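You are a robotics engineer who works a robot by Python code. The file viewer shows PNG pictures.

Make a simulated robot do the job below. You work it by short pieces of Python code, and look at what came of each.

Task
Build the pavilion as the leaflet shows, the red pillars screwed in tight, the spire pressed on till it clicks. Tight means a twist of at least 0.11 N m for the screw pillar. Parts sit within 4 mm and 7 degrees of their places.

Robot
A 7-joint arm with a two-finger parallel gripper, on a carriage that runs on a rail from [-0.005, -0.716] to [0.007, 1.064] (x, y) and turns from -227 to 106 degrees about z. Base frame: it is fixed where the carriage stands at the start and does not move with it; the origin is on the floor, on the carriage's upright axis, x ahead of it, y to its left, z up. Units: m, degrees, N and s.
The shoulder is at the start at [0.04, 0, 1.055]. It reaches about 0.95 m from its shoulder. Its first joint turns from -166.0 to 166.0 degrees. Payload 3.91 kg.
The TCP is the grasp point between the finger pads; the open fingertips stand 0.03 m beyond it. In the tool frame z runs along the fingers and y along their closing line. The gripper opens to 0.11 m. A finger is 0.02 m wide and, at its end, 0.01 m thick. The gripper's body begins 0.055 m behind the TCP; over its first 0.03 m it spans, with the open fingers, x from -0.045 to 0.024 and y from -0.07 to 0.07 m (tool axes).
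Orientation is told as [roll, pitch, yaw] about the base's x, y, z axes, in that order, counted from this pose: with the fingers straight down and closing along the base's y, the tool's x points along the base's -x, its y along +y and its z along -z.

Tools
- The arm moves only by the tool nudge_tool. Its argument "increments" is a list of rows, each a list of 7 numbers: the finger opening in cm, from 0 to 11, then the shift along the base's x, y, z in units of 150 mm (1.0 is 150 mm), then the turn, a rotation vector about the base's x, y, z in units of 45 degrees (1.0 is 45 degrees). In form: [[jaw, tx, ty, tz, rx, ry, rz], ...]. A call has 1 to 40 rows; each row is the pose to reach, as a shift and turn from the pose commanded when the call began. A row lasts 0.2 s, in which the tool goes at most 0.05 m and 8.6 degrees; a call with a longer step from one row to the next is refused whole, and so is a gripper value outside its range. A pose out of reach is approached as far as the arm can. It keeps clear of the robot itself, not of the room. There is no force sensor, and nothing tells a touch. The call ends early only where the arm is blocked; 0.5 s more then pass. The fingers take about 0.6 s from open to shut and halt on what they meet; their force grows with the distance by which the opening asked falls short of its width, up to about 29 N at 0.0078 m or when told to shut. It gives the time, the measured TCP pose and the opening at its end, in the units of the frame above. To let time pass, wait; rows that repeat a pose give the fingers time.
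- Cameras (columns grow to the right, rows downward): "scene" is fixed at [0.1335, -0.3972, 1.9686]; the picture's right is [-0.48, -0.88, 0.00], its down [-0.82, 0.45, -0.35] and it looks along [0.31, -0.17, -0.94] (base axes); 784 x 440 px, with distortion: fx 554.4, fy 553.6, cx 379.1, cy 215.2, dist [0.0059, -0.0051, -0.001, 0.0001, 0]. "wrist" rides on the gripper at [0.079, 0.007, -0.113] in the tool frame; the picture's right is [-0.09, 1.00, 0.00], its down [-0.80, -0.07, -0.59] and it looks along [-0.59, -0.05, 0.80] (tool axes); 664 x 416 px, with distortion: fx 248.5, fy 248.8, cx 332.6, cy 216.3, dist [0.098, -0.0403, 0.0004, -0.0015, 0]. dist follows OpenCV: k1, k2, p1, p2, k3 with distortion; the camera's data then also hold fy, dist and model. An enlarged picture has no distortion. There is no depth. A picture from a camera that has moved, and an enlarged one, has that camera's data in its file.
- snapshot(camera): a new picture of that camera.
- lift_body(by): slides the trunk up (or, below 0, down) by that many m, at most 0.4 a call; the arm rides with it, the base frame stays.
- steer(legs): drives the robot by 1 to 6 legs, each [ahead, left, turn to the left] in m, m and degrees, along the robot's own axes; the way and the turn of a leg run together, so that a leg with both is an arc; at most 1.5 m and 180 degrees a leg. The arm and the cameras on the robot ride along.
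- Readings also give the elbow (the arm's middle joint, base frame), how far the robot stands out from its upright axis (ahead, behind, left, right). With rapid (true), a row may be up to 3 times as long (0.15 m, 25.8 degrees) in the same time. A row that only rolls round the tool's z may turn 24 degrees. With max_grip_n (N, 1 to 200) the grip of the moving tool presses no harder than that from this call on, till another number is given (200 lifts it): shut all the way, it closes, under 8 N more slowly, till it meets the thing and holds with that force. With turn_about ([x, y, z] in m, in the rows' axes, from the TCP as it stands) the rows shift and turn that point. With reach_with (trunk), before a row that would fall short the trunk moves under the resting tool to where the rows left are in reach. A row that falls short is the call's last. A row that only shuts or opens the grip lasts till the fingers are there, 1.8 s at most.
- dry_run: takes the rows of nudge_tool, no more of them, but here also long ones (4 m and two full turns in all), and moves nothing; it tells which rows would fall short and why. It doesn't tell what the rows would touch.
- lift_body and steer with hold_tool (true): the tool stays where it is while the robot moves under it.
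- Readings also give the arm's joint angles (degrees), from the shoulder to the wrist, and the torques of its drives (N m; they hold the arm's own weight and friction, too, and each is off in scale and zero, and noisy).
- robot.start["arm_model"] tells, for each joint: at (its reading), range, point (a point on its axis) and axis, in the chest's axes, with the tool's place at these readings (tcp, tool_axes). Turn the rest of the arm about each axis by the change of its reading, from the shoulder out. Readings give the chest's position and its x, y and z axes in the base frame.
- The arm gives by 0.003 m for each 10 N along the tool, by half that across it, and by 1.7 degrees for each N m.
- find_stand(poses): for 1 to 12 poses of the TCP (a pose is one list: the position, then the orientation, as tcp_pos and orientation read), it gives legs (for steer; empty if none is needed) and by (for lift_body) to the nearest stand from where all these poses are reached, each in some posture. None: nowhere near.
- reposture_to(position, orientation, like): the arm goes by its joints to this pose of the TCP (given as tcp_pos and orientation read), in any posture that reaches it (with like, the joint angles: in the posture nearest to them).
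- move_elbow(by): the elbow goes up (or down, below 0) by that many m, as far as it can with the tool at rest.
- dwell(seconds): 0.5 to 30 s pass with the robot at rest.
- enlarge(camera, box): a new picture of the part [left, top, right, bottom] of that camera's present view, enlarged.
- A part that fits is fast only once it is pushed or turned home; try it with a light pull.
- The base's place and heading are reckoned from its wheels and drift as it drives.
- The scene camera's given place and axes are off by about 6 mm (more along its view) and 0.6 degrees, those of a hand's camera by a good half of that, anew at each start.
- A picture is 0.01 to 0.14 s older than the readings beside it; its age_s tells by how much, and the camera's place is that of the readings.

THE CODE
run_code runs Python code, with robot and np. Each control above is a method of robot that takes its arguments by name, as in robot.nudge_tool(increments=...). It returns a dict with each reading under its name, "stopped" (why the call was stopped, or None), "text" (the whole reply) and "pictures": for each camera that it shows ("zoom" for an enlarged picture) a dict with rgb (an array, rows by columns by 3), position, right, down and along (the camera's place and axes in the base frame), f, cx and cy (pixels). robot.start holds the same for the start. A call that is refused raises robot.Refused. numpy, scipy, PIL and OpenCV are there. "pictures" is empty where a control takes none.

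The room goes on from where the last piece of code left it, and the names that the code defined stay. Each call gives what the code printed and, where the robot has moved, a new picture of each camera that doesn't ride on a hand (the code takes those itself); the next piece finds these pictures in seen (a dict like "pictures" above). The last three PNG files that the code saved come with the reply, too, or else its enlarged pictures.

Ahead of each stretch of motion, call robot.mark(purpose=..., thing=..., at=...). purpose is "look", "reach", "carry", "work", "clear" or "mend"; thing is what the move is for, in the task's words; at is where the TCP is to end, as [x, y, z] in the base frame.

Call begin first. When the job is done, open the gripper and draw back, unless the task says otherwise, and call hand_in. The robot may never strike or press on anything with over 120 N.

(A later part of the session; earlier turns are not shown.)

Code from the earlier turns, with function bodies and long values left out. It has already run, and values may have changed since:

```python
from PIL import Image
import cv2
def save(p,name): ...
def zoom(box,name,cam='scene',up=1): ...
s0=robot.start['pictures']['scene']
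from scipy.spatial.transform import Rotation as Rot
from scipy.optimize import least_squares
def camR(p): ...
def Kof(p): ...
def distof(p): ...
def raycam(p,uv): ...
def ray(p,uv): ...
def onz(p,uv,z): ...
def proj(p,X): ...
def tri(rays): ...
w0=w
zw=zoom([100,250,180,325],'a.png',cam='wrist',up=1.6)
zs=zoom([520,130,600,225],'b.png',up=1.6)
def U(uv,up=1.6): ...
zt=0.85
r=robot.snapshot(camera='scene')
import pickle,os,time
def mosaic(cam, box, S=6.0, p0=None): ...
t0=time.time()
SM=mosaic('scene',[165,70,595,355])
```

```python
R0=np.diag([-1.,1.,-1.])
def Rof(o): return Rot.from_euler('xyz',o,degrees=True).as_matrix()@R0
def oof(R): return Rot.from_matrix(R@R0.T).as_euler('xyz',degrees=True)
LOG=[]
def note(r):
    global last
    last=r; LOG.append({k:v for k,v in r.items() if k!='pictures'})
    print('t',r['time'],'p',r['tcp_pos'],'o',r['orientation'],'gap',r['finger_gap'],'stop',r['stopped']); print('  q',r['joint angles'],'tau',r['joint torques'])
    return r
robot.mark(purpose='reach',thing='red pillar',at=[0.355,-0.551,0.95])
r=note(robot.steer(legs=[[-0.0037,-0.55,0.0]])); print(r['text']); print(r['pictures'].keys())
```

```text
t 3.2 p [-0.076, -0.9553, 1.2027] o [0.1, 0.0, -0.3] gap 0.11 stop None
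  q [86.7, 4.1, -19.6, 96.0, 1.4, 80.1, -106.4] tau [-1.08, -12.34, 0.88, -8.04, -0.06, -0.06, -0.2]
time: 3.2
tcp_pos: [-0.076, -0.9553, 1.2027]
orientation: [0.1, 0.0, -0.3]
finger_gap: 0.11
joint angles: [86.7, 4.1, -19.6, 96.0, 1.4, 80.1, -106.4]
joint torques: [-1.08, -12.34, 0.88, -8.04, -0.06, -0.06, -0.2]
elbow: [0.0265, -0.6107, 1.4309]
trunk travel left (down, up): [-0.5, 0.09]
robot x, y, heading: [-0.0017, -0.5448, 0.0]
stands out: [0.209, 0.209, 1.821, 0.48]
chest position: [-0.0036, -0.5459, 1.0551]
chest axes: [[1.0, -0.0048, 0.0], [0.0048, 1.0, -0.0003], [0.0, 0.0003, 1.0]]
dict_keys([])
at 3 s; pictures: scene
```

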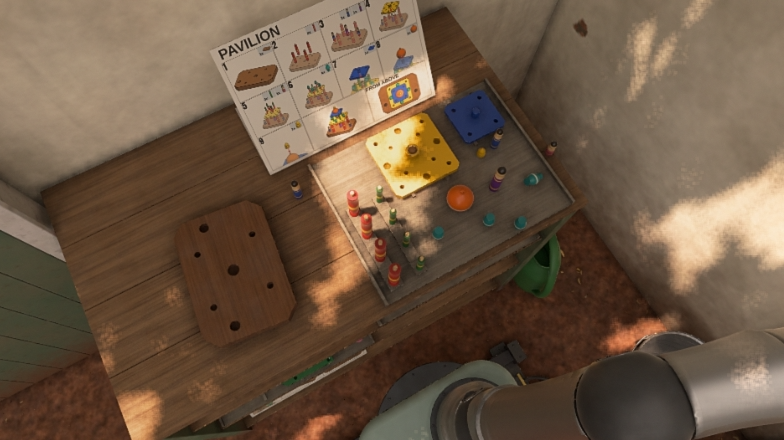

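```python
from scipy.spatial.transform import Slerp
from scipy.ndimage import gaussian_filter1d
CMD=dict(p=np.array(last['tcp_pos'],float),R=Rof(last['orientation']),jaw=11.0)
def Ryaw(y): return Rof([0,0,y])
def plan(wps,v=0.04,w=7.5,blend=0.0,ease=True,start=None):
    """wps: list of (pos,R,jaw); returns list of (p,R,jaw) rows. v m/row, w deg/row"""
    s=start or CMD
    P=[np.array(s['p'])];Rs=[s['R']];J=[s['jaw']];vs=[]
    for wp in wps:
        p,R,j=wp[:3]
        P.append(np.array(p,float) if p is not None else P[-1]);Rs.append(R if R is not None else Rs[-1]);J.append(j if j is not None else J[-1]); vs.append(wp[3] if len(wp)>3 else v)
    T=[0.]
    for i in range(1,len(P)):
        a=np.degrees(Rot.from_matrix(Rs[i]@Rs[i-1].T).magnitude())
        T.append(T[-1]+max(np.linalg.norm(P[i]-P[i-1])/vs[i-1],a/w,0.5))
    T=np.array(T);tot=T[-1]
    ramp=min(2.0,tot/2) if ease else 0
    n=int(np.ceil(tot+ramp-1e-6)); n=max(n,1)
    tt=np.linspace(0,n,n*50+1); vel=np.minimum(1,np.minimum(tt,n-tt)/max(ramp,1e-6)) if ramp>0 else np.ones_like(tt)
    ss=np.concatenate([[0],np.cumsum((vel[1:]+vel[:-1])/2)]); ss=np.clip(ss/ss[-1]*tot,0,tot); ss=ss[50::50]
    sl=Slerp(T,Rot.from_matrix(np.array(Rs)))
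    P=np.array(P)
    def pos(x):
        if blend>0:
            b=min(blend,x,tot-x); xs=np.linspace(x-b,x+b,21)
            return np.array([np.interp(xs,T,P[:,k]).mean() for k in range(3)])
        return np.array([np.interp(x,T,P[:,k]) for k in range(3)])
    return [(pos(x),sl(x).as_matrix(),float(np.interp(x,T,J))) for x in ss]
def torows(rows,base=None):
    b=base or CMD; out=[];prev=np.zeros(3)
    for p,R,j in rows:
        rv=Rot.from_matrix(R@b['R'].T).as_rotvec(); a=np.linalg.norm(rv)
        if a>1e-6:
            c=[rv,rv-rv/a*2*np.pi,rv+rv/a*2*np.pi]; rv=min(c,key=lambda x:np.linalg.norm(x-prev))
        prev=rv
        out.append([float(j)]+[float(x) for x in (p-b['p'])/0.15]+[float(x) for x in np.degrees(rv)/45])
    return out
def run(rows,**kw):
    for i in range(0,len(rows),40):
        ch=rows[i:i+40]
        r=robot.nudge_tool(increments=torows(ch),**kw)
        CMD.update(p=np.array(ch[-1][0]),R=ch[-1][1],jaw=ch[-1][2]); note(r)
        e=np.array(r['tcp_pos'])-CMD['p']; ea=np.degrees(Rot.from_matrix(Rof(r['orientation'])@CMD['R'].T).as_rotvec())
        print('  err mm',np.round(e*1000,1),'deg',np.round(ea,2))
        if r['stopped'] or np.linalg.norm(e)>0.01:
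            print(r['text']); raise RuntimeError('stopped/short')
    return r
def go(wps,v=0.04,w=7.5,blend=0.0,ease=True,**kw): return run(plan(wps,v,w,blend,ease),**kw)
def dry(wps,**k):
    rows=plan(wps,**k); st=max(1,int(np.ceil(len(rows)/39))); rr=rows[st-1::st]
    if rr[-1] is not rows[-1]: rr.append(rows[-1])
    print(len(rows),'rows;',robot.dry_run(increments=torows(rr))['text'])
V={}
def view(name,box=(0,0,664,280),S=3.0):
    m=mosaic('wrist',list(box),S); m['tcp']=np.array(last['tcp_pos']); m['ori']=np.array(last['orientation']); m['q']=np.array(last['joint angles']); m['gap']=last['finger_gap']; m['cmd']=dict(CMD)
    V[name]=m; return m
def show(m,name='a.png',W=1328,crop=None):
    im=Image.fromarray(m['rgb'] if isinstance(m,dict) else m)
    if crop is not None: im=im.crop(crop)
    im.resize((W,int(im.height*W/im.width)),Image.LANCZOS).save(name)
A=([0.36,-0.88,1.10],Ryaw(10),8.0)
B=([0.48,-0.72,1.07],Ryaw(85),6.0)
C=([0.53,-0.551,1.03],Ryaw(160),5.0)
dry([A,B,C])
go([([0.2,-0.93,1.16],Ryaw(5),9.5),A],blend=2)
m=view('A'); show(m)
```

```text
34 rows; every row is in reach
t 6.5 p [0.3596, -0.8798, 1.0989] o [0.2, -0.1, 9.8] gap 0.0803 stop None
  q [52.8, 12.8, 8.4, 101.7, -1.9, 65.7, -54.0] tau [-0.65, -16.12, 1.34, -7.85, 0.01, -0.03, -0.29]
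  err mm [-0.4  0.2 -1.1] deg [ 0.21 -0.06 -0.2 ]
at 6 s; pictures: scene, a.png
```

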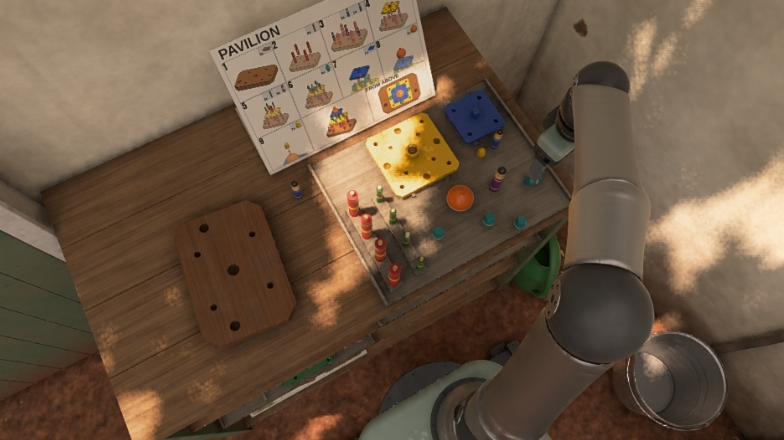

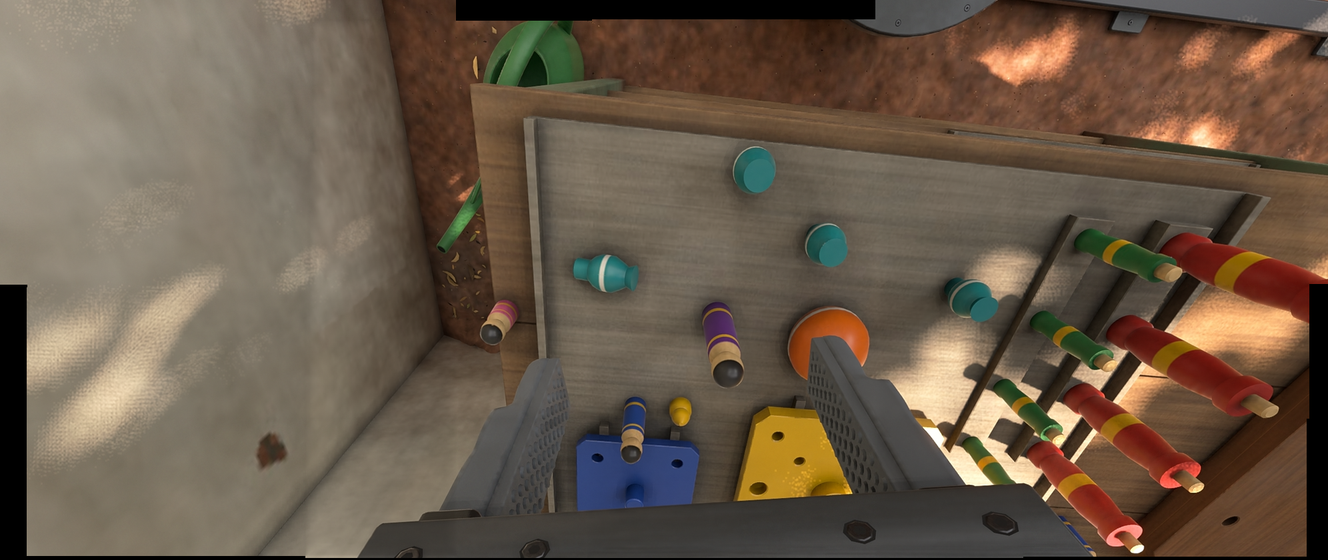

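```python
def D(m,uv,W=1328,crop=None):
    w_=m['rgb'].shape[1] if crop is None else crop[2]-crop[0]; s=w_/W
    o=(0,0) if crop is None else crop[:2]
    return ((uv[0]+.5)*s-.5+o[0],(uv[1]+.5)*s-.5+o[1])
A_=V['A']
for n,a,b in [('red3',(1273,411),(646,510)),('red2',(1196,487),(603,438)),('red1',(1137,548),(561,368)),('g4',(1174,274),(770,563)),('purple',(729,373),(1011,300)),('blue2',(631,453),(1004,185)),('pink',(491,333),(1166,221)),('v3',(756,171),(1070,450)),('roofh',(597,458),(992,152)),('yh',(777,436),(851,278))]:
    print(n,*tri([ray(A_,D(A_,a)),ray(SM,D(SM,b,1290))]))
```

```text
red3 [ 0.4058 -0.549   0.9934] [np.float64(0.005225125534669524), np.float64(0.005225125534669462)]
red2 [ 0.4618 -0.5478  0.9914] [np.float64(0.004348609280883301), np.float64(0.004348609280883422)]
red1 [ 0.5176 -0.5465  0.9907] [np.float64(0.0036937489505055377), np.float64(0.003693748950505375)]
g4 [ 0.3502 -0.6087  0.9514] [np.float64(0.004301612873942825), np.float64(0.004301612873942825)]
purple [ 0.4285 -0.8374  0.9577] [np.float64(0.006860724606239286), np.float64(0.006860724606239173)]
blue2 [ 0.5176 -0.8941  0.9264] [np.float64(0.00602789112432624), np.float64(0.006027891124326242)]
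pink [ 0.451  -1.0016  0.8834] [np.float64(0.007566928086518905), np.float64(0.007566928086519031)]
v3 [ 0.3275 -0.8326  0.9189] [np.float64(0.006642903199795128), np.float64(0.006642903199795137)]
roofh [ 0.5639 -0.9244  0.8786] [np.float64(0.005641132073941086), np.float64(0.005641132073940739)]
yh [ 0.5191 -0.7757  0.8906] [np.float64(0.005478945218439292), np.float64(0.005478945218439076)]
at 6 s; pictures: none, as the robot has not moved
```

```python
B=([0.49,-0.70,1.09],Ryaw(85),6.5)
C=([0.52,-0.548,1.07],Ryaw(165),5.0)
go([B]); show(view('B'),'a.png')
go([C]); show(view('C'),'b.png')
```

```text
t 9.4 p [0.4885, -0.7018, 1.0889] o [-0.3, 0.1, 84.9] gap 0.0649 stop None
  q [39.4, 16.4, 25.4, 99.9, -7.9, 65.1, -96.8] tau [-1.17, -15.69, 2.69, -8.28, -0.06, 0.02, -0.16]
  err mm [-1.5 -1.8 -1.1] deg [-0.13 -0.29 -0.1 ]
t 12.3 p [0.5205, -0.549, 1.0708] o [-0.3, 0.0, 165.0] gap 0.051 stop None
  q [35.5, 21.9, 44.7, 100.6, -16.7, 64.2, -150.8] tau [-0.76, -15.81, 4.55, -8.15, -0.01, -0.03, -0.22]
  err mm [ 0.5 -1.   0.8] deg [ 0.29 -0.08  0.  ]
at 12 s; pictures: scene, a.png, b.png
```

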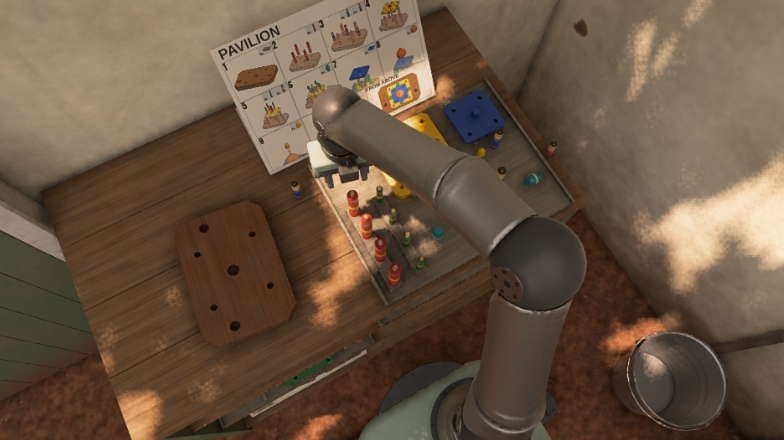

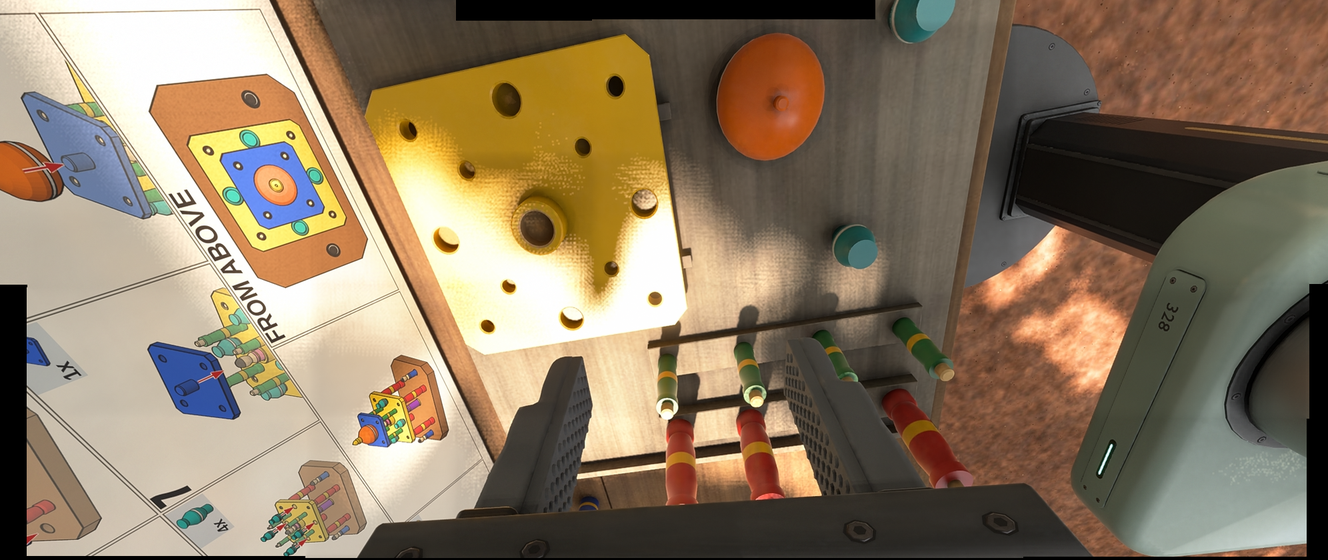

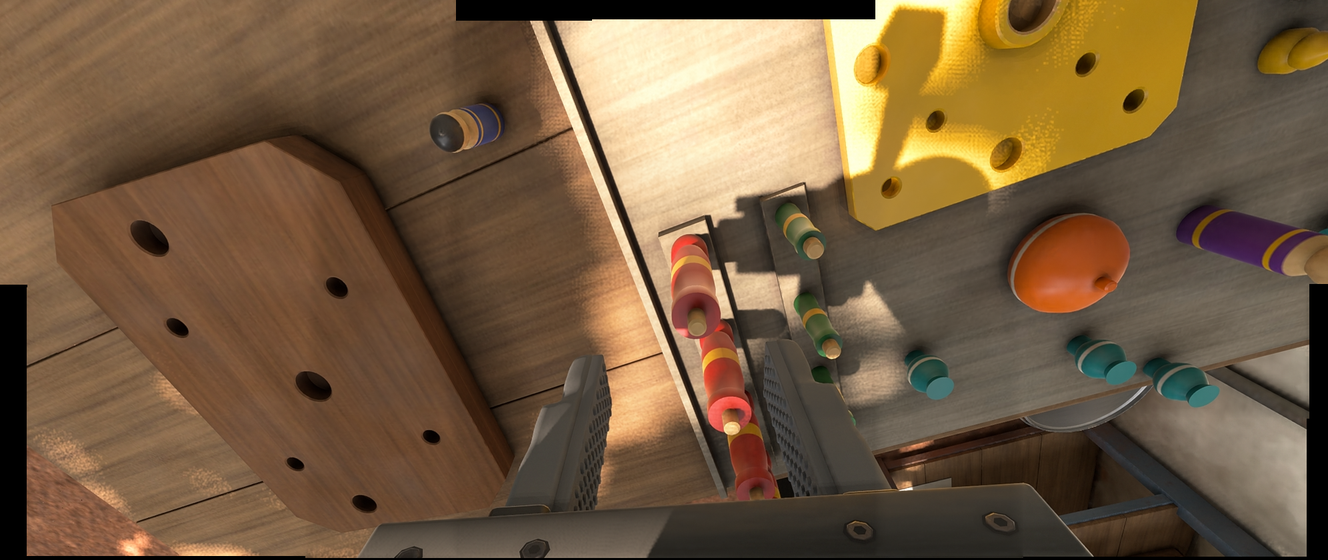

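```python
from scipy.ndimage import map_coordinates,gaussian_filter
def rectify(m,X,half=0.015,res=0.0001):
    n=int(round(2*half/res)); g=(np.arange(n)-(n-1)/2)*res
    # image up = +x, image left = +y
    gx,gy=np.meshgrid(-g,-g,indexing='ij')
    P=np.stack([X[0]+gx,X[1]+gy,np.full_like(gx,X[2])],-1).reshape(-1,3)
    uv=pj(m,P).reshape(n,n,2).astype(np.float32)
    return cv2.remap(m['rgb'],uv[...,0],uv[...,1],cv2.INTER_CUBIC)
def pj(m,P):
    Xc=(np.atleast_2d(P)-np.array(m['position']))@camR(m)
    return np.stack([m['f']*Xc[:,0]/Xc[:,2]+m['cx'],m['f']*Xc[:,1]/Xc[:,2]+m['cy']],-1)
def fitcirc(img,r0,dr,res=0.0001,search=0.003,c0=None,sig=1.5):
    f=np.log(img.astype(np.float32)+20); f=np.stack([gaussian_filter(f[...,k],sig) for k in range(3)],-1)
    gy,gx=np.gradient(f,axis=(0,1)); n=img.shape[0]; c=np.array([(n-1)/2]*2) if c0 is None else np.array(c0)
    th=np.linspace(0,2*np.pi,72,endpoint=False); cs,sn=np.cos(th),np.sin(th)
    def rad(x,y):
        a=np.stack([map_coordinates(gx[...,k],[y,x],order=1,mode='nearest')*cs+map_coordinates(gy[...,k],[y,x],order=1,mode='nearest')*sn for k in range(3)],-1)
        return np.linalg.norm(a,axis=-1)
    s=np.arange(-search/res,search/res+.1,2.); rr=np.arange((r0-dr)/res,(r0+dr)/res+.1,1.5)
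    X,Y,Rr=np.meshgrid(s+c[0],s+c[1],rr,indexing='ij')
    sc=np.sqrt(rad(X[...,None]+Rr[...,None]*cs,Y[...,None]+Rr[...,None]*sn)).mean(-1)
    i=np.unravel_index(sc.argmax(),sc.shape); p=np.array([X[i],Y[i],Rr[i]])
    for it in range(3):
        d=np.arange(-4,4.01,.25)[:,None]
        g=rad(p[0]+(p[2]+d)*cs,p[1]+(p[2]+d)*sn); k=g.argmax(0); wgt=np.sqrt(g.max(0))*((k>0)&(k<len(d)-1)); wgt/=wgt.max()+1e-9
        ex,ey=p[0]+(p[2]+d[k,0])*cs,p[1]+(p[2]+d[k,0])*sn
        p=least_squares(lambda q:wgt*(np.hypot(ex-q[0],ey-q[1])-q[2]),p,loss='soft_l1',f_scale=.4).x
    return p
def circ(m,X,r0,dr=0.001,search=0.003,res=0.0001):
    half=r0+dr+search+0.002
    img=rectify(m,X,half,res); p=fitcirc(img,r0,dr,res,search); n=img.shape[0]
    Y=np.array([X[0]-(p[1]-(n-1)/2)*res,X[1]-(p[0]-(n-1)/2)*res,X[2]])
    vis=img.copy()
    for t in np.linspace(0,2*np.pi,24,endpoint=False): cv2.circle(vis,(int(round(p[0]+p[2]*np.cos(t))),int(round(p[1]+p[2]*np.sin(t)))),1,(0,255,0),-1)
    return Y,p[2]*res,vis
def montage(ims,labs,name,n=10,sz=130):
    rows=int(np.ceil(len(ims)/n)); M=np.zeros((rows*sz,n*sz,3),np.uint8)
    for i,(im,l) in enumerate(zip(ims,labs)):
        t=cv2.resize(im,(sz,sz),interpolation=cv2.INTER_AREA); cv2.putText(t,l,(2,12),cv2.FONT_HERSHEY_SIMPLEX,.4,(255,255,255),1)
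        M[i//n*sz:(i//n+1)*sz,i%n*sz:(i%n+1)*sz]=t
    Image.fromarray(M).save(name)
V['S']=SM
obs0={
 'h1':(.006,{'S':(261,492),'C':(337,287)}),'h2':(.006,{'S':(97,554),'C':(177,327)}),'h3':(.006,{'S':(146,712),'C':(295,464)}),'h4':(.006,{'S':(315,646),'C':(431,437),'A':(1231,520)}),
 'hc':(.012,{'S':(205,600),'C':(313,385)}),'f1':(.010,{'S':(117,474),'C':(150,238)}),'f2':(.010,{'S':(210,767),'C':(364,504)}),
 'yc1':(.0055,{'S':(851,278),'A':(777,436),'B':(616,86),'C':(1133,101)}),'yc2':(.0055,{'S':(710,350),'B':(655,298),'C':(891,187)}),
 'yc3':(.0055,{'S':(631,221),'B':(488,327)}),'yc4':(.0055,{'S':(769,153),'B':(408,130)}),
 'yg1':(.005,{'S':(805,266),'A':(799,461),'B':(583,147),'C':(1086,64)}),'yg2':(.005,{'S':(723,308),'B':(612,268),'C':(935,120)}),
 'yg3':(.005,{'S':(677,233),'B':(509,287)}),'yg4':(.005,{'S':(757,193),'B':(467,170)}),
 'yv1':(.009,{'S':(814,212),'A':(758,488),'B':(507,99)}),'yv2':(.009,{'S':(784,318),'B':(644,203),'C':(1005,154)}),'yv3':(.009,{'S':(666,287),'B':(571,317),'C':(870,64)}),'yv4':(.009,{'S':(699,183),'B':(446,240)}),
 'b1':(.0055,{'S':(992,152),'A':(597,458)}),'b2':(.0055,{'S':(914,191),'A':(677,464)}),
 'v1':(.01,{'S':(821,484),'A':(984,309),'B':(862,253),'C':(939,387)}),'v2':(.01,{'S':(974,441),'A':(829,251),'B':(934,13),'C':(1121,372)}),'v3':(.01,{'S':(1070,450),'A':(756,171),'C':(1203,396)}),
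 'r1':(.004,{'S':(561,368),'A':(1137,548),'C':(697,327)}),'r2':(.004,{'S':(603,438),'A':(1196,487),'C':(732,428)}),
 'g1':(.004,{'S':(644,351),'B':(667,413),'C':(815,251)}),'g2':(.004,{'S':(685,420),'B':(759,401),'C':(833,353)}),'g4':(.004,{'S':(770,563),'A':(1174,274),'B':(947,375)}),
}
OBS={}
for n,(r,o) in obs0.items():
    for k,uv in o.items(): OBS[n,k]=np.array(D(V[k],uv,1290 if k=='S' else 1328))
for k in V: V[k].setdefault('pos0',np.array(V[k]['position'])); V[k].setdefault('R0',camR(V[k]))
for k in 'ABC':
    m=V[k]; Rt=Rof(m['ori']); print(k,Rt.T@(m['pos0']-m['tcp']),(Rt.T@m['R0']).T.ravel())
```

```text
A [ 0.0797  0.0083 -0.1128] [-0.0865  0.9962  0.0014 -0.8008 -0.0687 -0.595  -0.5927 -0.0526  0.8037]
B [ 0.0764  0.0073 -0.1119] [-0.0876  0.9962 -0.0021 -0.8031 -0.0718 -0.5915 -0.5894 -0.0501  0.8063]
C [ 0.0767  0.0061 -0.111 ] [-0.0885  0.9961 -0.0008 -0.8002 -0.0716 -0.5954 -0.5931 -0.052   0.8034]
at 12 s; pictures: none, as the robot has not moved
```

```python
for k in 'ABC':
    m=V[k]; Rt=m['cmd']['R']; print(k,Rt.T@(m['pos0']-m['cmd']['p']),(Rt.T@m['R0']).T.ravel())
m=w0; Rt=Ryaw(0); print(Rt.T@(m['position']-np.array(robot.start['tcp_pos'])),(Rt.T@camR(m)).T.ravel())
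for i in range(3):
    p=robot.snapshot(camera='wrist')['pictures']['wrist']; print(p['position'],p['along'])
def setpose(m,pos,R): m['position']=np.array(pos); m['right'],m['down'],m['along']=R.T
HE=np.zeros(6); SC=np.zeros(6); PV={}; PTS={}
def posefor(k,he,sc,pv):
    m=V[k]
    if k.startswith('S'): return m['pos0']+sc[:3],Rot.from_rotvec(sc[3:]).as_matrix()@m['R0']
    R=m['R0']@Rot.from_rotvec(he[3:]).as_matrix(); p=m['pos0']+m['R0']@he[:3]
    return p+pv[:3],Rot.from_rotvec(pv[3:]).as_matrix()@R
def BA(obs,planes=(),sp=0.0005,sr=0.08,verbose=True):
    global HE,SC
    names=sorted({n for n,k in obs}); names=[n for n in names if sum(1 for a,b in obs if a==n)>1]
    ks=sorted({k for n,k in obs if not k.startswith('S')})
    X0=np.array([PTS[n] if n in PTS else tri([ray(V[k],obs[a,k]) for a,k in obs if a==n])[0] for n in names])
    byv={k:[(names.index(n),obs[n,kk]) for n,kk in obs if kk==k and n in names] for k in {k for n,k in obs}}
    def un(x): return x[:6],x[6:12],{k:x[12+6*i:18+6*i] for i,k in enumerate(ks)},x[12+6*len(ks):].reshape(-1,3)
    def res(x,out=None):
        he,sc,pv,X=un(x); r=[he[:3]/.004,he[3:]/np.radians(.4),sc[:3]/.012,sc[3:]/np.radians(.8)]
        for k in ks: r+= [pv[k][:3]/sp,pv[k][3:]/np.radians(sr)]
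        for k,l in byv.items():
            if not l: continue
            p,R=posefor(k,he,sc,pv.get(k)); m=V[k]; Xc=(X[[i for i,_ in l]]-p)@R
            uv=np.array([u for _,u in l]); e=(Xc[:,:2]/Xc[:,2:]-(uv-[m['cx'],m['cy']])/m['f'])*Xc[:,2:]
            r.append(e.ravel()/.0002)
            if out is not None: out[k]={names[i]:np.round(ee*1000,2).tolist() for (i,_),ee in zip(l,e)}
        for pl in planes:
            z=X[[names.index(n) for n in pl if n in names],2]; r.append((z-z.mean())/.0003)
        return np.concatenate(r)
    x0=np.concatenate([HE,SC]+[PV.get(k,np.zeros(6)) for k in ks]+[X0.ravel()])
    s=least_squares(res,x0,loss='soft_l1',x_scale=1e-3)
    HE,SC,pv,X=un(s.x); PV.update(pv); PTS.update(dict(zip(names,X)))
    for k in V: setpose(V[k],*posefor(k,HE,SC,PV.get(k,np.zeros(6))))
    out={}; res(s.x,out); cov=np.sqrt(np.diag(np.linalg.inv(s.jac.T@s.jac)))
    print('HE',HE[:3]*1000,np.degrees(HE[3:]),'sd',cov[:3]*1000,np.degrees(cov[3:6])); print('SC',SC[:3]*1000,np.degrees(SC[3:]))
    for k in ks: print(k,pv[k][:3]*1000,np.degrees(pv[k][3:]))
    for k in out:
        e=np.array(list(out[k].values())); print(k,'rms',np.sqrt((e**2).mean()).round(2),{n:v for n,v in out[k].items() if np.hypot(*v)>.5} if verbose else '')
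PL=[['h1','h2','h3','h4','hc','f1','f2'],['yc1','yc2','yc3','yc4','yg1','yg2','yg3','yg4','yv1','yv2','yv3','yv4'],['v1','v2','v3'],['r1','r2'],['g1','g2','g4']]
BA(OBS,PL)
for n in PTS: print(n,PTS[n])
```

```text
A [ 0.0802  0.0085 -0.1116] [-0.09    0.9959 -0.0022 -0.7995 -0.0736 -0.5961 -0.5939 -0.0519  0.8029]
B [ 0.0781  0.0093 -0.1109] [-0.0893  0.996   0.0033 -0.804  -0.0701 -0.5905 -0.5879 -0.0554  0.807 ]
C [ 0.0775  0.0075 -0.1118] [-0.0885  0.9961  0.0044 -0.8002 -0.0684 -0.5958 -0.5931 -0.0562  0.8031]
[ 0.0787  0.0075 -0.1121] [-0.0883  0.9961  0.0003 -0.8014 -0.0709 -0.5939 -0.5915 -0.0527  0.8045]
[ 0.5929 -0.5753  1.1818] [-0.5584  0.2078 -0.8031]
[ 0.5929 -0.5753  1.1818] [-0.5584  0.2078 -0.8031]
[ 0.5929 -0.5753  1.1818] [-0.5584  0.2078 -0.8031]
HE [174.1714 168.9139   1.8864] [ 0.0099  0.0117 -0.0146] sd [13.5128  4.9791  4.6502] [0.3999 0.3994 0.3992]
SC [ 267.0334 -294.4425 -667.0173] [ 0.0054 -0.0076 -0.0731]
A [ -0.0352   7.0532 -12.4768] [0.0001 0.0004 0.0009]
B [ 75.6825 -82.1367   0.0206] [-0.0003 -0.0003 -0.    ]
C [-2.0416  0.0221 18.2751] [-0.0002  0.0003 -0.0001]
B rms 0.01 {}
S rms 0.03 {}
A rms 0.06 {}
C rms 0.02 {}
b1 [ 0.4023 -0.6938  1.2971]
b2 [ 0.4023 -0.6935  1.2972]
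f1 [ 0.4026 -0.6911  1.2973]
f2 [ 0.4017 -0.691   1.2973]
g1 [ 0.4021 -0.6925  1.2975]
g2 [ 0.4019 -0.6925  1.2975]
g4 [ 0.4014 -0.6925  1.2975]
h1 [ 0.4023 -0.6914  1.2973]
h2 [ 0.4024 -0.691   1.2973]
h3 [ 0.4019 -0.6909  1.2973]
h4 [ 0.402  -0.6915  1.2973]
hc [ 0.4021 -0.6912  1.2973]
r1 [ 0.4021 -0.6922  1.2977]
r2 [ 0.4019 -0.6922  1.2977]
v1 [ 0.4016 -0.6927  1.2973]
v2 [ 0.4015 -0.6932  1.2973]
v3 [ 0.4013 -0.6934  1.2973]
yc1 [ 0.4021 -0.6932  1.2973]
yc2 [ 0.4021 -0.6927  1.2973]
yc3 [ 0.4026 -0.6927  1.2973]
yc4 [ 0.4026 -0.6932  1.2973]
yg1 [ 0.4022 -0.6931  1.2973]
yg2 [ 0.4022 -0.6928  1.2973]
yg3 [ 0.4025 -0.6928  1.2973]
yg4 [ 0.4025 -0.6931  1.2973]
yv1 [ 0.4023 -0.6932  1.2973]
yv2 [ 0.4021 -0.6929  1.2973]
yv3 [ 0.4023 -0.6927  1.2973]
yv4 [ 0.4026 -0.6929  1.2973]
at 12 s; pictures: none, as the robot has not moved
```

```python
HE=np.zeros(6); SC=np.zeros(6); PV={}; PTS={}
for k in V: setpose(V[k],V[k]['pos0'],V[k]['R0'])
def BA(obs,planes=(),sp=0.0005,sr=0.08,verbose=True):
    global HE,SC
    names=sorted({n for n,k in obs}); names=[n for n in names if sum(1 for a,b in obs if a==n)>1]
    ks=sorted({k for n,k in obs if not k.startswith('S')})
    X0=np.array([PTS[n] if n in PTS else tri([ray(V[k],obs[a,k]) for a,k in obs if a==n])[0] for n in names])
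    byv={k:[(names.index(n),obs[n,kk]) for n,kk in obs if kk==k and n in names] for k in {k for n,k in obs}}
    dep={k:((X0[[i for i,_ in l]]-V[k]['pos0'])@V[k]['R0'])[:,2:] for k,l in byv.items() if l}
    def un(x): return x[:6],x[6:12],{k:x[12+6*i:18+6*i] for i,k in enumerate(ks)},x[12+6*len(ks):].reshape(-1,3)
    def res(x,out=None):
        he,sc,pv,X=un(x); r=[he[:3]/.004,he[3:]/np.radians(.4),sc[:3]/.012,sc[3:]/np.radians(.8)]
        for k in ks: r+= [pv[k][:3]/sp,pv[k][3:]/np.radians(sr)]
        for k,l in byv.items():
            if not l: continue
            p,R=posefor(k,he,sc,pv.get(k)); m=V[k]; Xc=(X[[i for i,_ in l]]-p)@R
            uv=np.array([u for _,u in l]); e=(Xc[:,:2]/Xc[:,2:]-(uv-[m['cx'],m['cy']])/m['f'])*dep[k]
            u=e.ravel()/.0002; r.append(u/(1+(u/2)**2)**.25)
            if out is not None: out[k]={names[i]:np.round(ee*1000,2).tolist() for (i,_),ee in zip(l,e)}
        for pl in planes:
            z=X[[names.index(n) for n in pl if n in names],2]
            if len(z)>1: r.append((z-z.mean())/.0003)
        return np.concatenate(r)
    x0=np.concatenate([HE,SC]+[PV.get(k,np.zeros(6)) for k in ks]+[X0.ravel()])
    s=least_squares(res,x0,x_scale=1e-3)
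    HE,SC,pv,X=un(s.x); PV.update(pv); PTS.update(dict(zip(names,X)))
    for k in V: setpose(V[k],*posefor(k,HE,SC,PV.get(k,np.zeros(6))))
    out={}; res(s.x,out); cov=np.sqrt(np.diag(np.linalg.inv(s.jac.T@s.jac)))
    print('HE',HE[:3]*1000,np.degrees(HE[3:]),'sd',cov[:3]*1000,np.degrees(cov[3:6])); print('SC',SC[:3]*1000,np.degrees(SC[3:]))
    for k in ks: print(k,np.round(pv[k][:3]*1000,2),np.round(np.degrees(pv[k][3:]),2))
    for k in out:
        e=np.array(list(out[k].values())); print(k,'rms',np.sqrt((e**2).mean()).round(2),{n:v for n,v in out[k].items() if np.hypot(*v)>.5} if verbose else '')
BA(OBS,PL)
ims=[];labs=[];OBS2={}
for (n,k),uv in OBS.items():
    X=onz(V[k],uv,PTS[n][2]); Y,r,vis=circ(V[k],X,obs0[n][0],dr=0.0015,search=0.0015)
    OBS2[n,k]=pj(V[k],Y)[0]; ims.append(vis); labs.append(f'{n} {k} {r*2000:.1f}')
montage(ims,labs,'a.png',n=11,sz=125)
for n in PTS: print(n,PTS[n])
```

```text
HE [-6.1085  0.5262 -0.3436] [ 0.8719  0.0142 -0.0943] sd [1.2721 2.5237 3.1096] [0.0805 0.1723 0.2155]
SC [-2.2136  1.1483 -5.69  ] [ 0.0834  0.38   -0.9059]
A [-0.02  0.04 -0.44] [-0.02  0.05  0.22]
B [ 0.11 -0.09  0.83] [ 0.06  0.02 -0.03]
C [-0.08  0.04 -0.37] [ 0.   -0.04 -0.19]
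B rms 0.29 {'v2': [-0.19, -1.35]}
S rms 0.72 {'h4': [0.3, -4.69], 'yc2': [0.51, -0.35], 'v1': [-0.14, -2.13], 'v3': [1.3, 0.37]}
A rms 23.06 {'h4': [85.42, -73.82], 'v1': [-0.5, -0.64], 'v2': [3.25, 0.01], 'v3': [1.53, 0.21]}
C rms 0.66 {'h4': [-0.46, -3.73], 'v2': [-1.49, 0.02], 'g1': [0.33, -0.42]}
b1 [ 0.5434 -0.9246  0.8873]
b2 [ 0.5443 -0.8574  0.8867]
f1 [ 0.6262 -0.2647  0.8871]
f2 [ 0.4131 -0.2386  0.8871]
g1 [ 0.5089 -0.6114  0.9438]
g2 [ 0.4528 -0.6107  0.9439]
g4 [ 0.3423 -0.6097  0.9439]
h1 [ 0.5663 -0.3452  0.8869]
h2 [ 0.5804 -0.2307  0.8869]
h3 [ 0.4658 -0.2169  0.887 ]
h4 [ 0.4562 -0.3337  0.8867]
hc [ 0.5163 -0.2809  0.8866]
r1 [ 0.5093 -0.5512  0.9852]
r2 [ 0.4541 -0.5511  0.9856]
v1 [ 0.3826 -0.6768  0.9058]
v2 [ 0.3562 -0.7822  0.906 ]
v3 [ 0.3182 -0.836   0.9059]
yc1 [ 0.5068 -0.78    0.8879]
yc2 [ 0.5079 -0.6649  0.8876]
yc3 [ 0.6229 -0.6649  0.8878]
yc4 [ 0.6225 -0.7807  0.8878]
yg1 [ 0.5309 -0.7563  0.888 ]
yg2 [ 0.5313 -0.6887  0.8875]
yg3 [ 0.5987 -0.689   0.8879]
yg4 [ 0.5986 -0.7566  0.8876]
yv1 [ 0.5646 -0.7844  0.8877]
yv2 [ 0.5035 -0.7222  0.8875]
yv3 [ 0.5656 -0.6615  0.8873]
yv4 [ 0.6263 -0.7232  0.8879]
at 12 s; pictures: a.png
```

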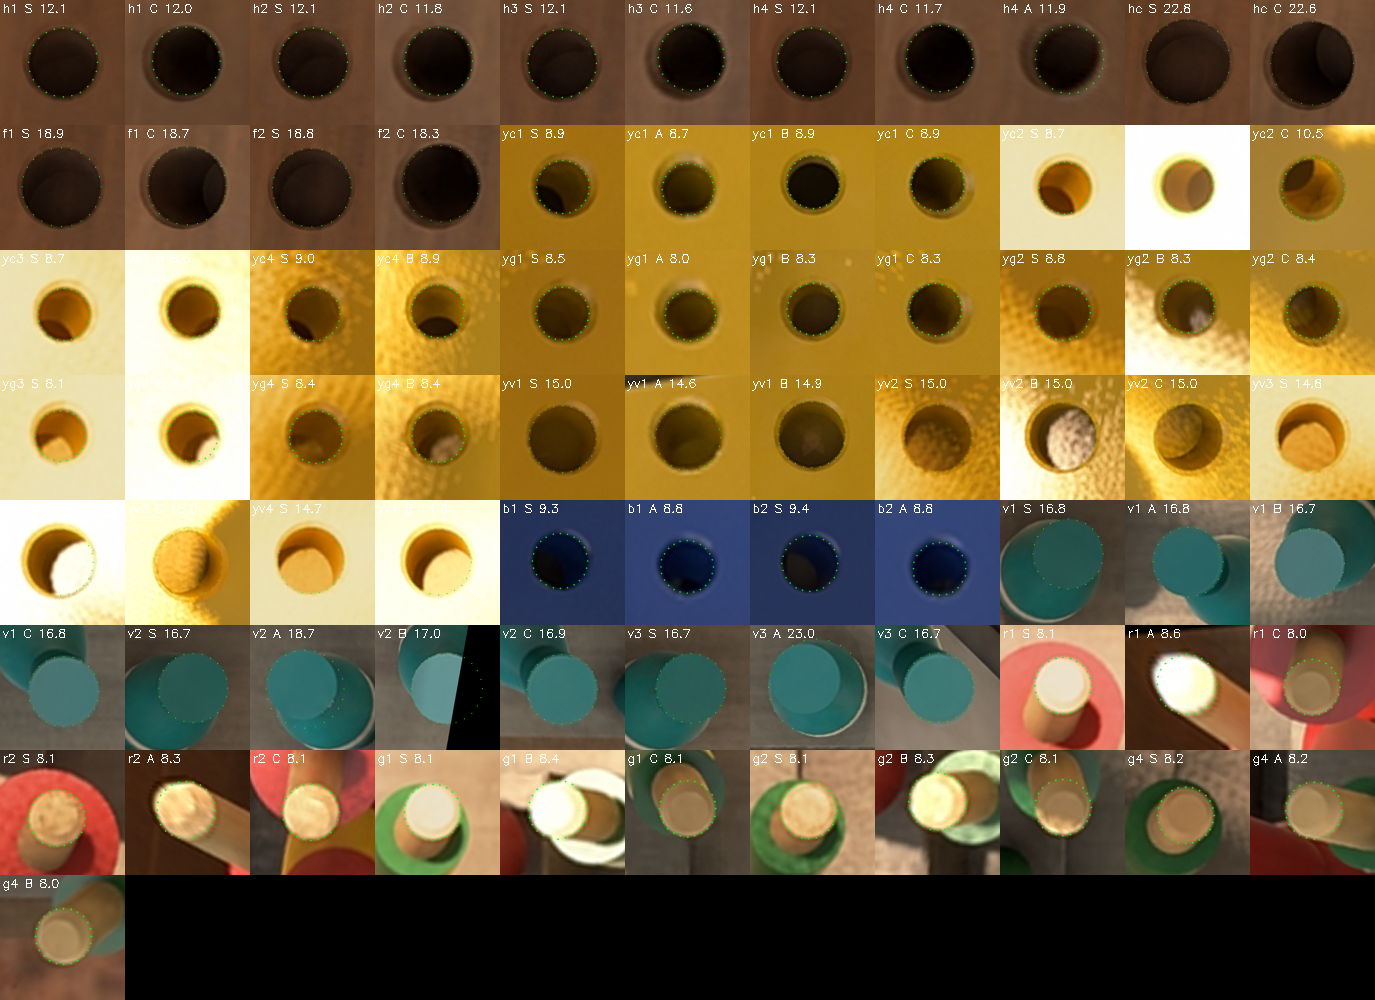

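```python
OBS['h1','A']=OBS.pop(('h4','A')); OBS.pop(('v2','B'))
RAD={'h':.006,'hc':.0114,'f':.0094,'yc':.00445,'yg':.0042,'yv':.0075,'b':.0045,'v':.0084,'r':.004,'g':.004}
def rof(n): return RAD.get(n,RAD.get(n.rstrip('0123456789')))
def refine(obs,name=None,search=0.0015,dr=0.0003):
    ims=[];labs=[];o2={}
    for (n,k),uv in obs.items():
        X=onz(V[k],uv,PTS[n][2]); Y,r,vis=circ(V[k],X,rof(n),dr=dr,search=search)
        o2[n,k]=pj(V[k],Y)[0]; ims.append(vis); labs.append(f'{n} {k} {r*2000:.1f}')
    if name: montage(ims,labs,name,n=11,sz=125)
    return o2
OBS2=refine(OBS,'a.png',search=0.0025)
BA(OBS2,PL)
for n in PTS: print(n,PTS[n])
```

```text
HE [-5.8595 -1.5611 -1.4134] [ 0.5609 -0.0973 -0.1698] sd [1.2263 2.5073 3.107 ] [0.0743 0.1654 0.2122]
SC [-0.1919 -3.4291 -2.3754] [ 0.2744  0.515  -0.7625]
A [-0.02  0.03 -0.6 ] [-0.02  0.04  0.03]
B [ 0.06 -0.08  0.69] [ 0.03 -0.01 -0.01]
C [-0.04  0.06 -0.09] [-0.03 -0.01 -0.02]
B rms 0.03 {}
S rms 0.03 {}
A rms 0.02 {}
C rms 0.02 {}
b1 [ 0.5463 -0.9266  0.8831]
b2 [ 0.5465 -0.8587  0.8832]
f1 [ 0.6265 -0.264   0.8876]
f2 [ 0.4129 -0.2383  0.8877]
g1 [ 0.51   -0.6116  0.9433]
g2 [ 0.4542 -0.6113  0.9433]
g4 [ 0.3427 -0.6107  0.9433]
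h1 [ 0.5666 -0.3451  0.8876]
h2 [ 0.5803 -0.2304  0.8876]
h3 [ 0.4657 -0.2165  0.8876]
h4 [ 0.4519 -0.3313  0.8876]
hc [ 0.5161 -0.2808  0.8876]
r1 [ 0.5103 -0.5518  0.9851]
r2 [ 0.4545 -0.5515  0.9851]
v1 [ 0.3832 -0.6777  0.9065]
v2 [ 0.3568 -0.7842  0.9065]
v3 [ 0.3197 -0.8368  0.9065]
yc1 [ 0.5082 -0.7809  0.8865]
yc2 [ 0.5087 -0.6653  0.8864]
yc3 [ 0.6243 -0.6659  0.8864]
yc4 [ 0.6238 -0.7814  0.8865]
yg1 [ 0.5322 -0.7571  0.8864]
yg2 [ 0.5325 -0.6894  0.8865]
yg3 [ 0.6003 -0.6896  0.8864]
yg4 [ 0.5999 -0.7575  0.8864]
yv1 [ 0.566  -0.7852  0.8864]
yv2 [ 0.5044 -0.7231  0.8864]
yv3 [ 0.5665 -0.6616  0.8864]
yv4 [ 0.6279 -0.7237  0.8864]
at 12 s; pictures: a.png
```

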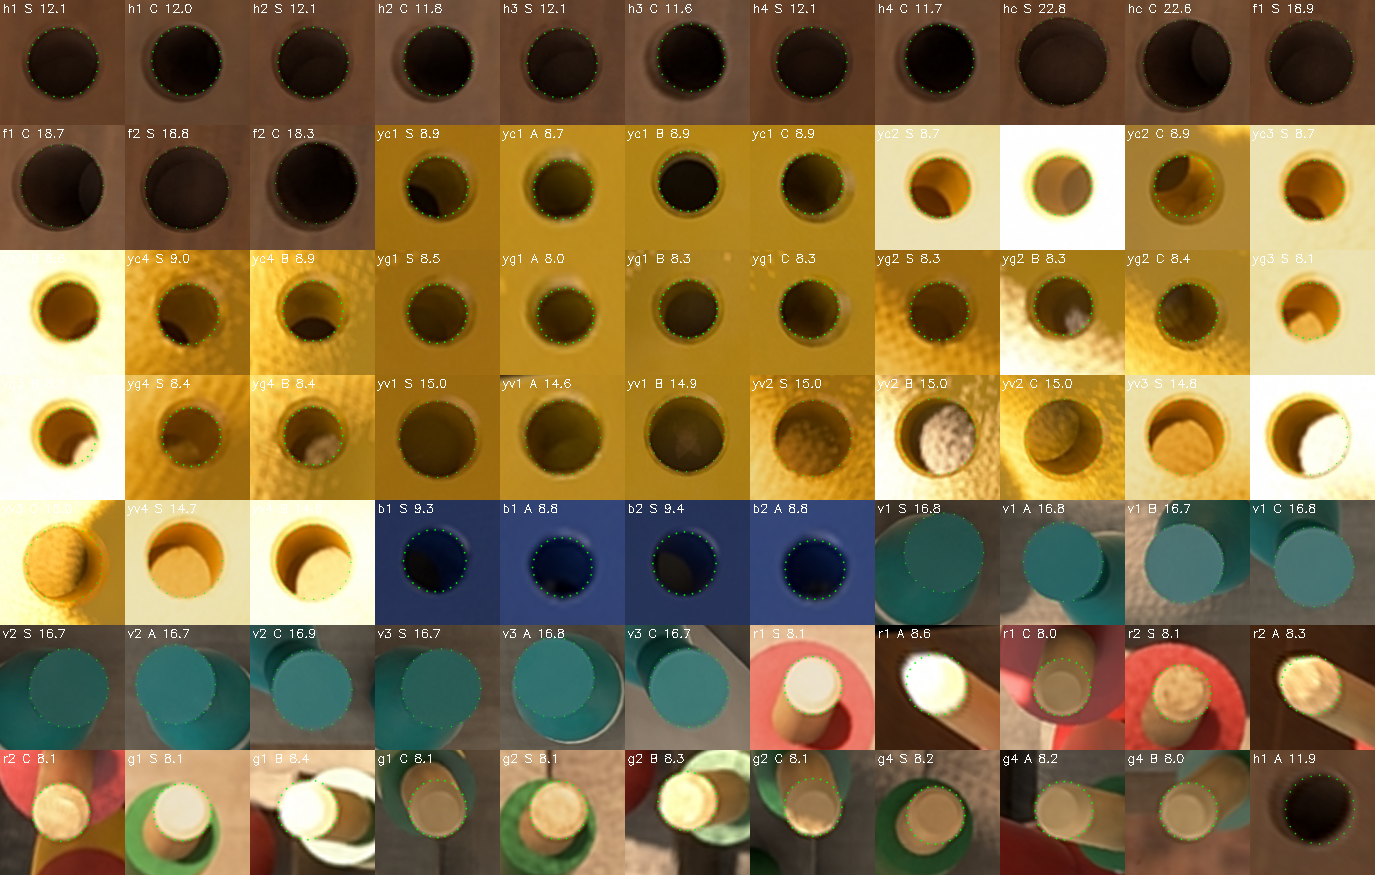

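```python
ims=[]
for k in 'ABC':
    ims.append(np.array(Image.fromarray(V[k]['rgb']).crop((700,480,1400,760)).resize((1400,560),Image.LANCZOS)))
Image.fromarray(ims[0]).save('a.png');Image.fromarray(ims[1]).save('b.png')
Cf=mosaic('wrist',[250,150,450,260],6.0); show(Cf,'c.png',W=1200)
```

```text
at 12 s; pictures: a.png, b.png, c.png
```

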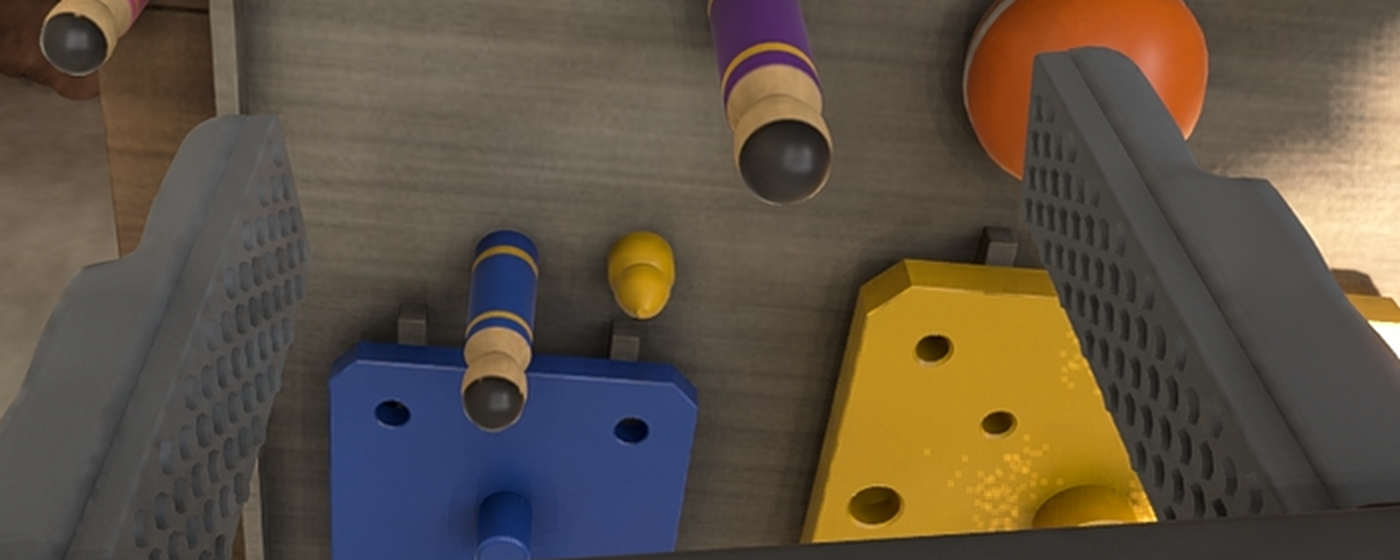

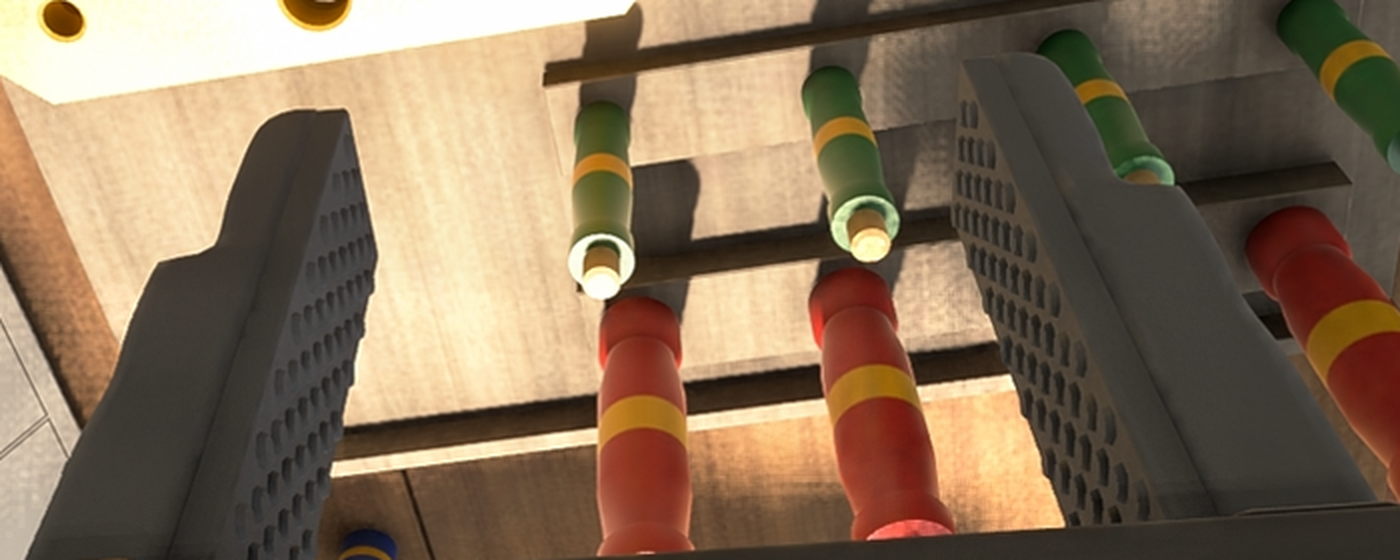

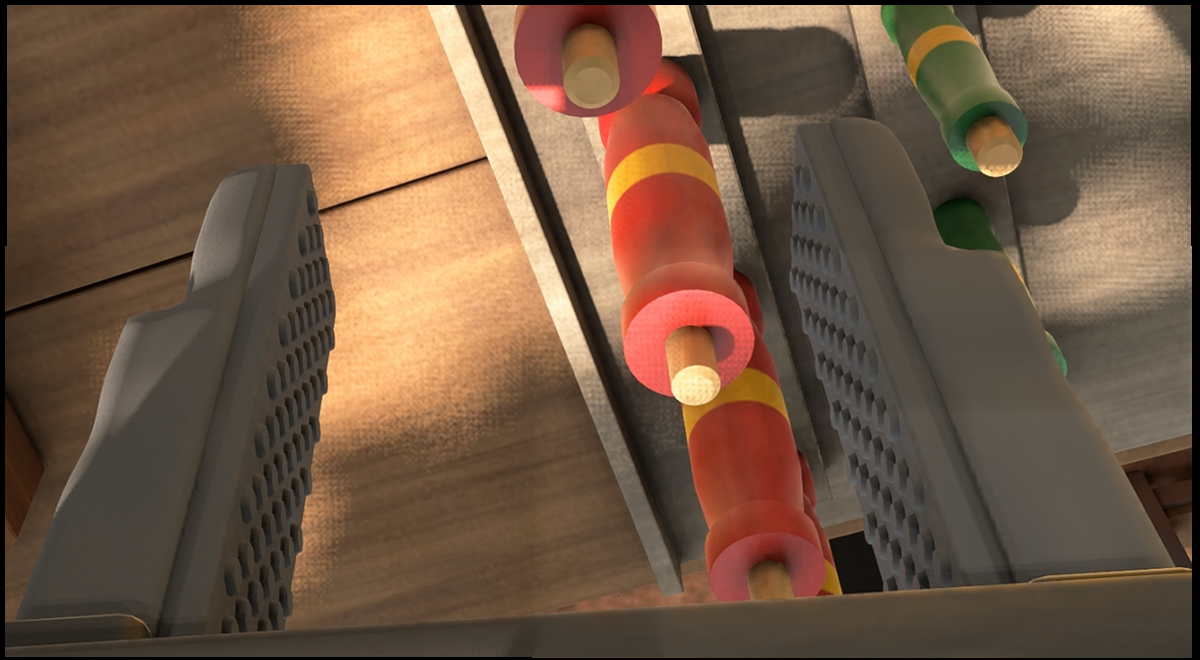

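```python
Rc_nom=Rot.from_matrix(np.array([Rof(V[k]['ori']).T@V[k]['R0'] for k in 'ABC']+[Rof(robot.start['orientation']).T@camR(w0)])).mean().as_matrix()
pc_nom=np.array([0.0785,0.0073,-0.1125])
print(Rc_nom.T)
def camtool(): return pc_nom+Rc_nom@HE[:3], Rc_nom@Rot.from_rotvec(HE[3:]).as_matrix()
pc,Rc=camtool(); print(pc,Rc.T)
def rayt(m,uv): 
    d=Rc@raycam(m,uv); return pc,d/np.linalg.norm(d)
cr=(700,480,1400,760)
FT=[(V['A'],.080,D(V['A'],(276,115),1400,cr),D(V['A'],(1037,55),1400,cr)),(V['B'],.065,D(V['B'],(346,110),1400,cr),D(V['B'],(963,60),1400,cr)),(Cf,.050,(308,164),(797,126)),
 (V['A'],.080,D(V['A'],(310,250),1400,cr),D(V['A'],(1020,210),1400,cr)),(V['B'],.065,D(V['B'],(378,258),1400,cr),D(V['B'],(951,212),1400,cr)),(Cf,.050,(336,310),(791,275))]
for m,g,l,r_ in FT:
    o,dl=rayt(m,l);o,dr=rayt(m,r_)
    dl=dl/dl[2];dr=dr/dr[2]; t=g/(dr[1]-dl[1])
    print(g,(o+dl*t)*1000,(o+dr*t)*1000,'mid',(o+(dl+dr)/2*t)*1000)
```

```text
[[-0.0873  0.9962  0.0001]
 [-0.8011 -0.0701 -0.5943]
 [-0.5921 -0.052   0.8042]]
[ 0.0811  0.0016 -0.1127] [[-0.0859  0.9963  0.0032]
 [-0.8072 -0.0677 -0.5864]
 [-0.584  -0.053   0.81  ]]
0.08 [ 10.5458 -39.0826  29.6165] [10.7231 40.9174 29.6165] mid [10.6345  0.9174 29.6165]
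0.065 [ 10.3639 -31.6126  29.8951] [10.6637 33.3874 29.8951] mid [10.5138  0.8874 29.8951]
0.05 [ 12.5232 -24.1023  25.7017] [12.5723 25.8977 25.7017] mid [12.5477  0.8977 25.7017]
0.08 [ -7.0874 -39.0973  30.5069] [-8.5209 40.9027 30.5069] mid [-7.8042  0.9027 30.5069]
0.065 [ -9.0511 -31.658   30.8967] [-8.3797 33.342  30.8967] mid [-8.7154  0.842  30.8967]
0.05 [ -5.9036 -24.0316  26.5717] [-5.5883 25.9684 26.5717] mid [-5.746   0.9684 26.5717]
at 12 s; pictures: none, as the robot has not moved
```

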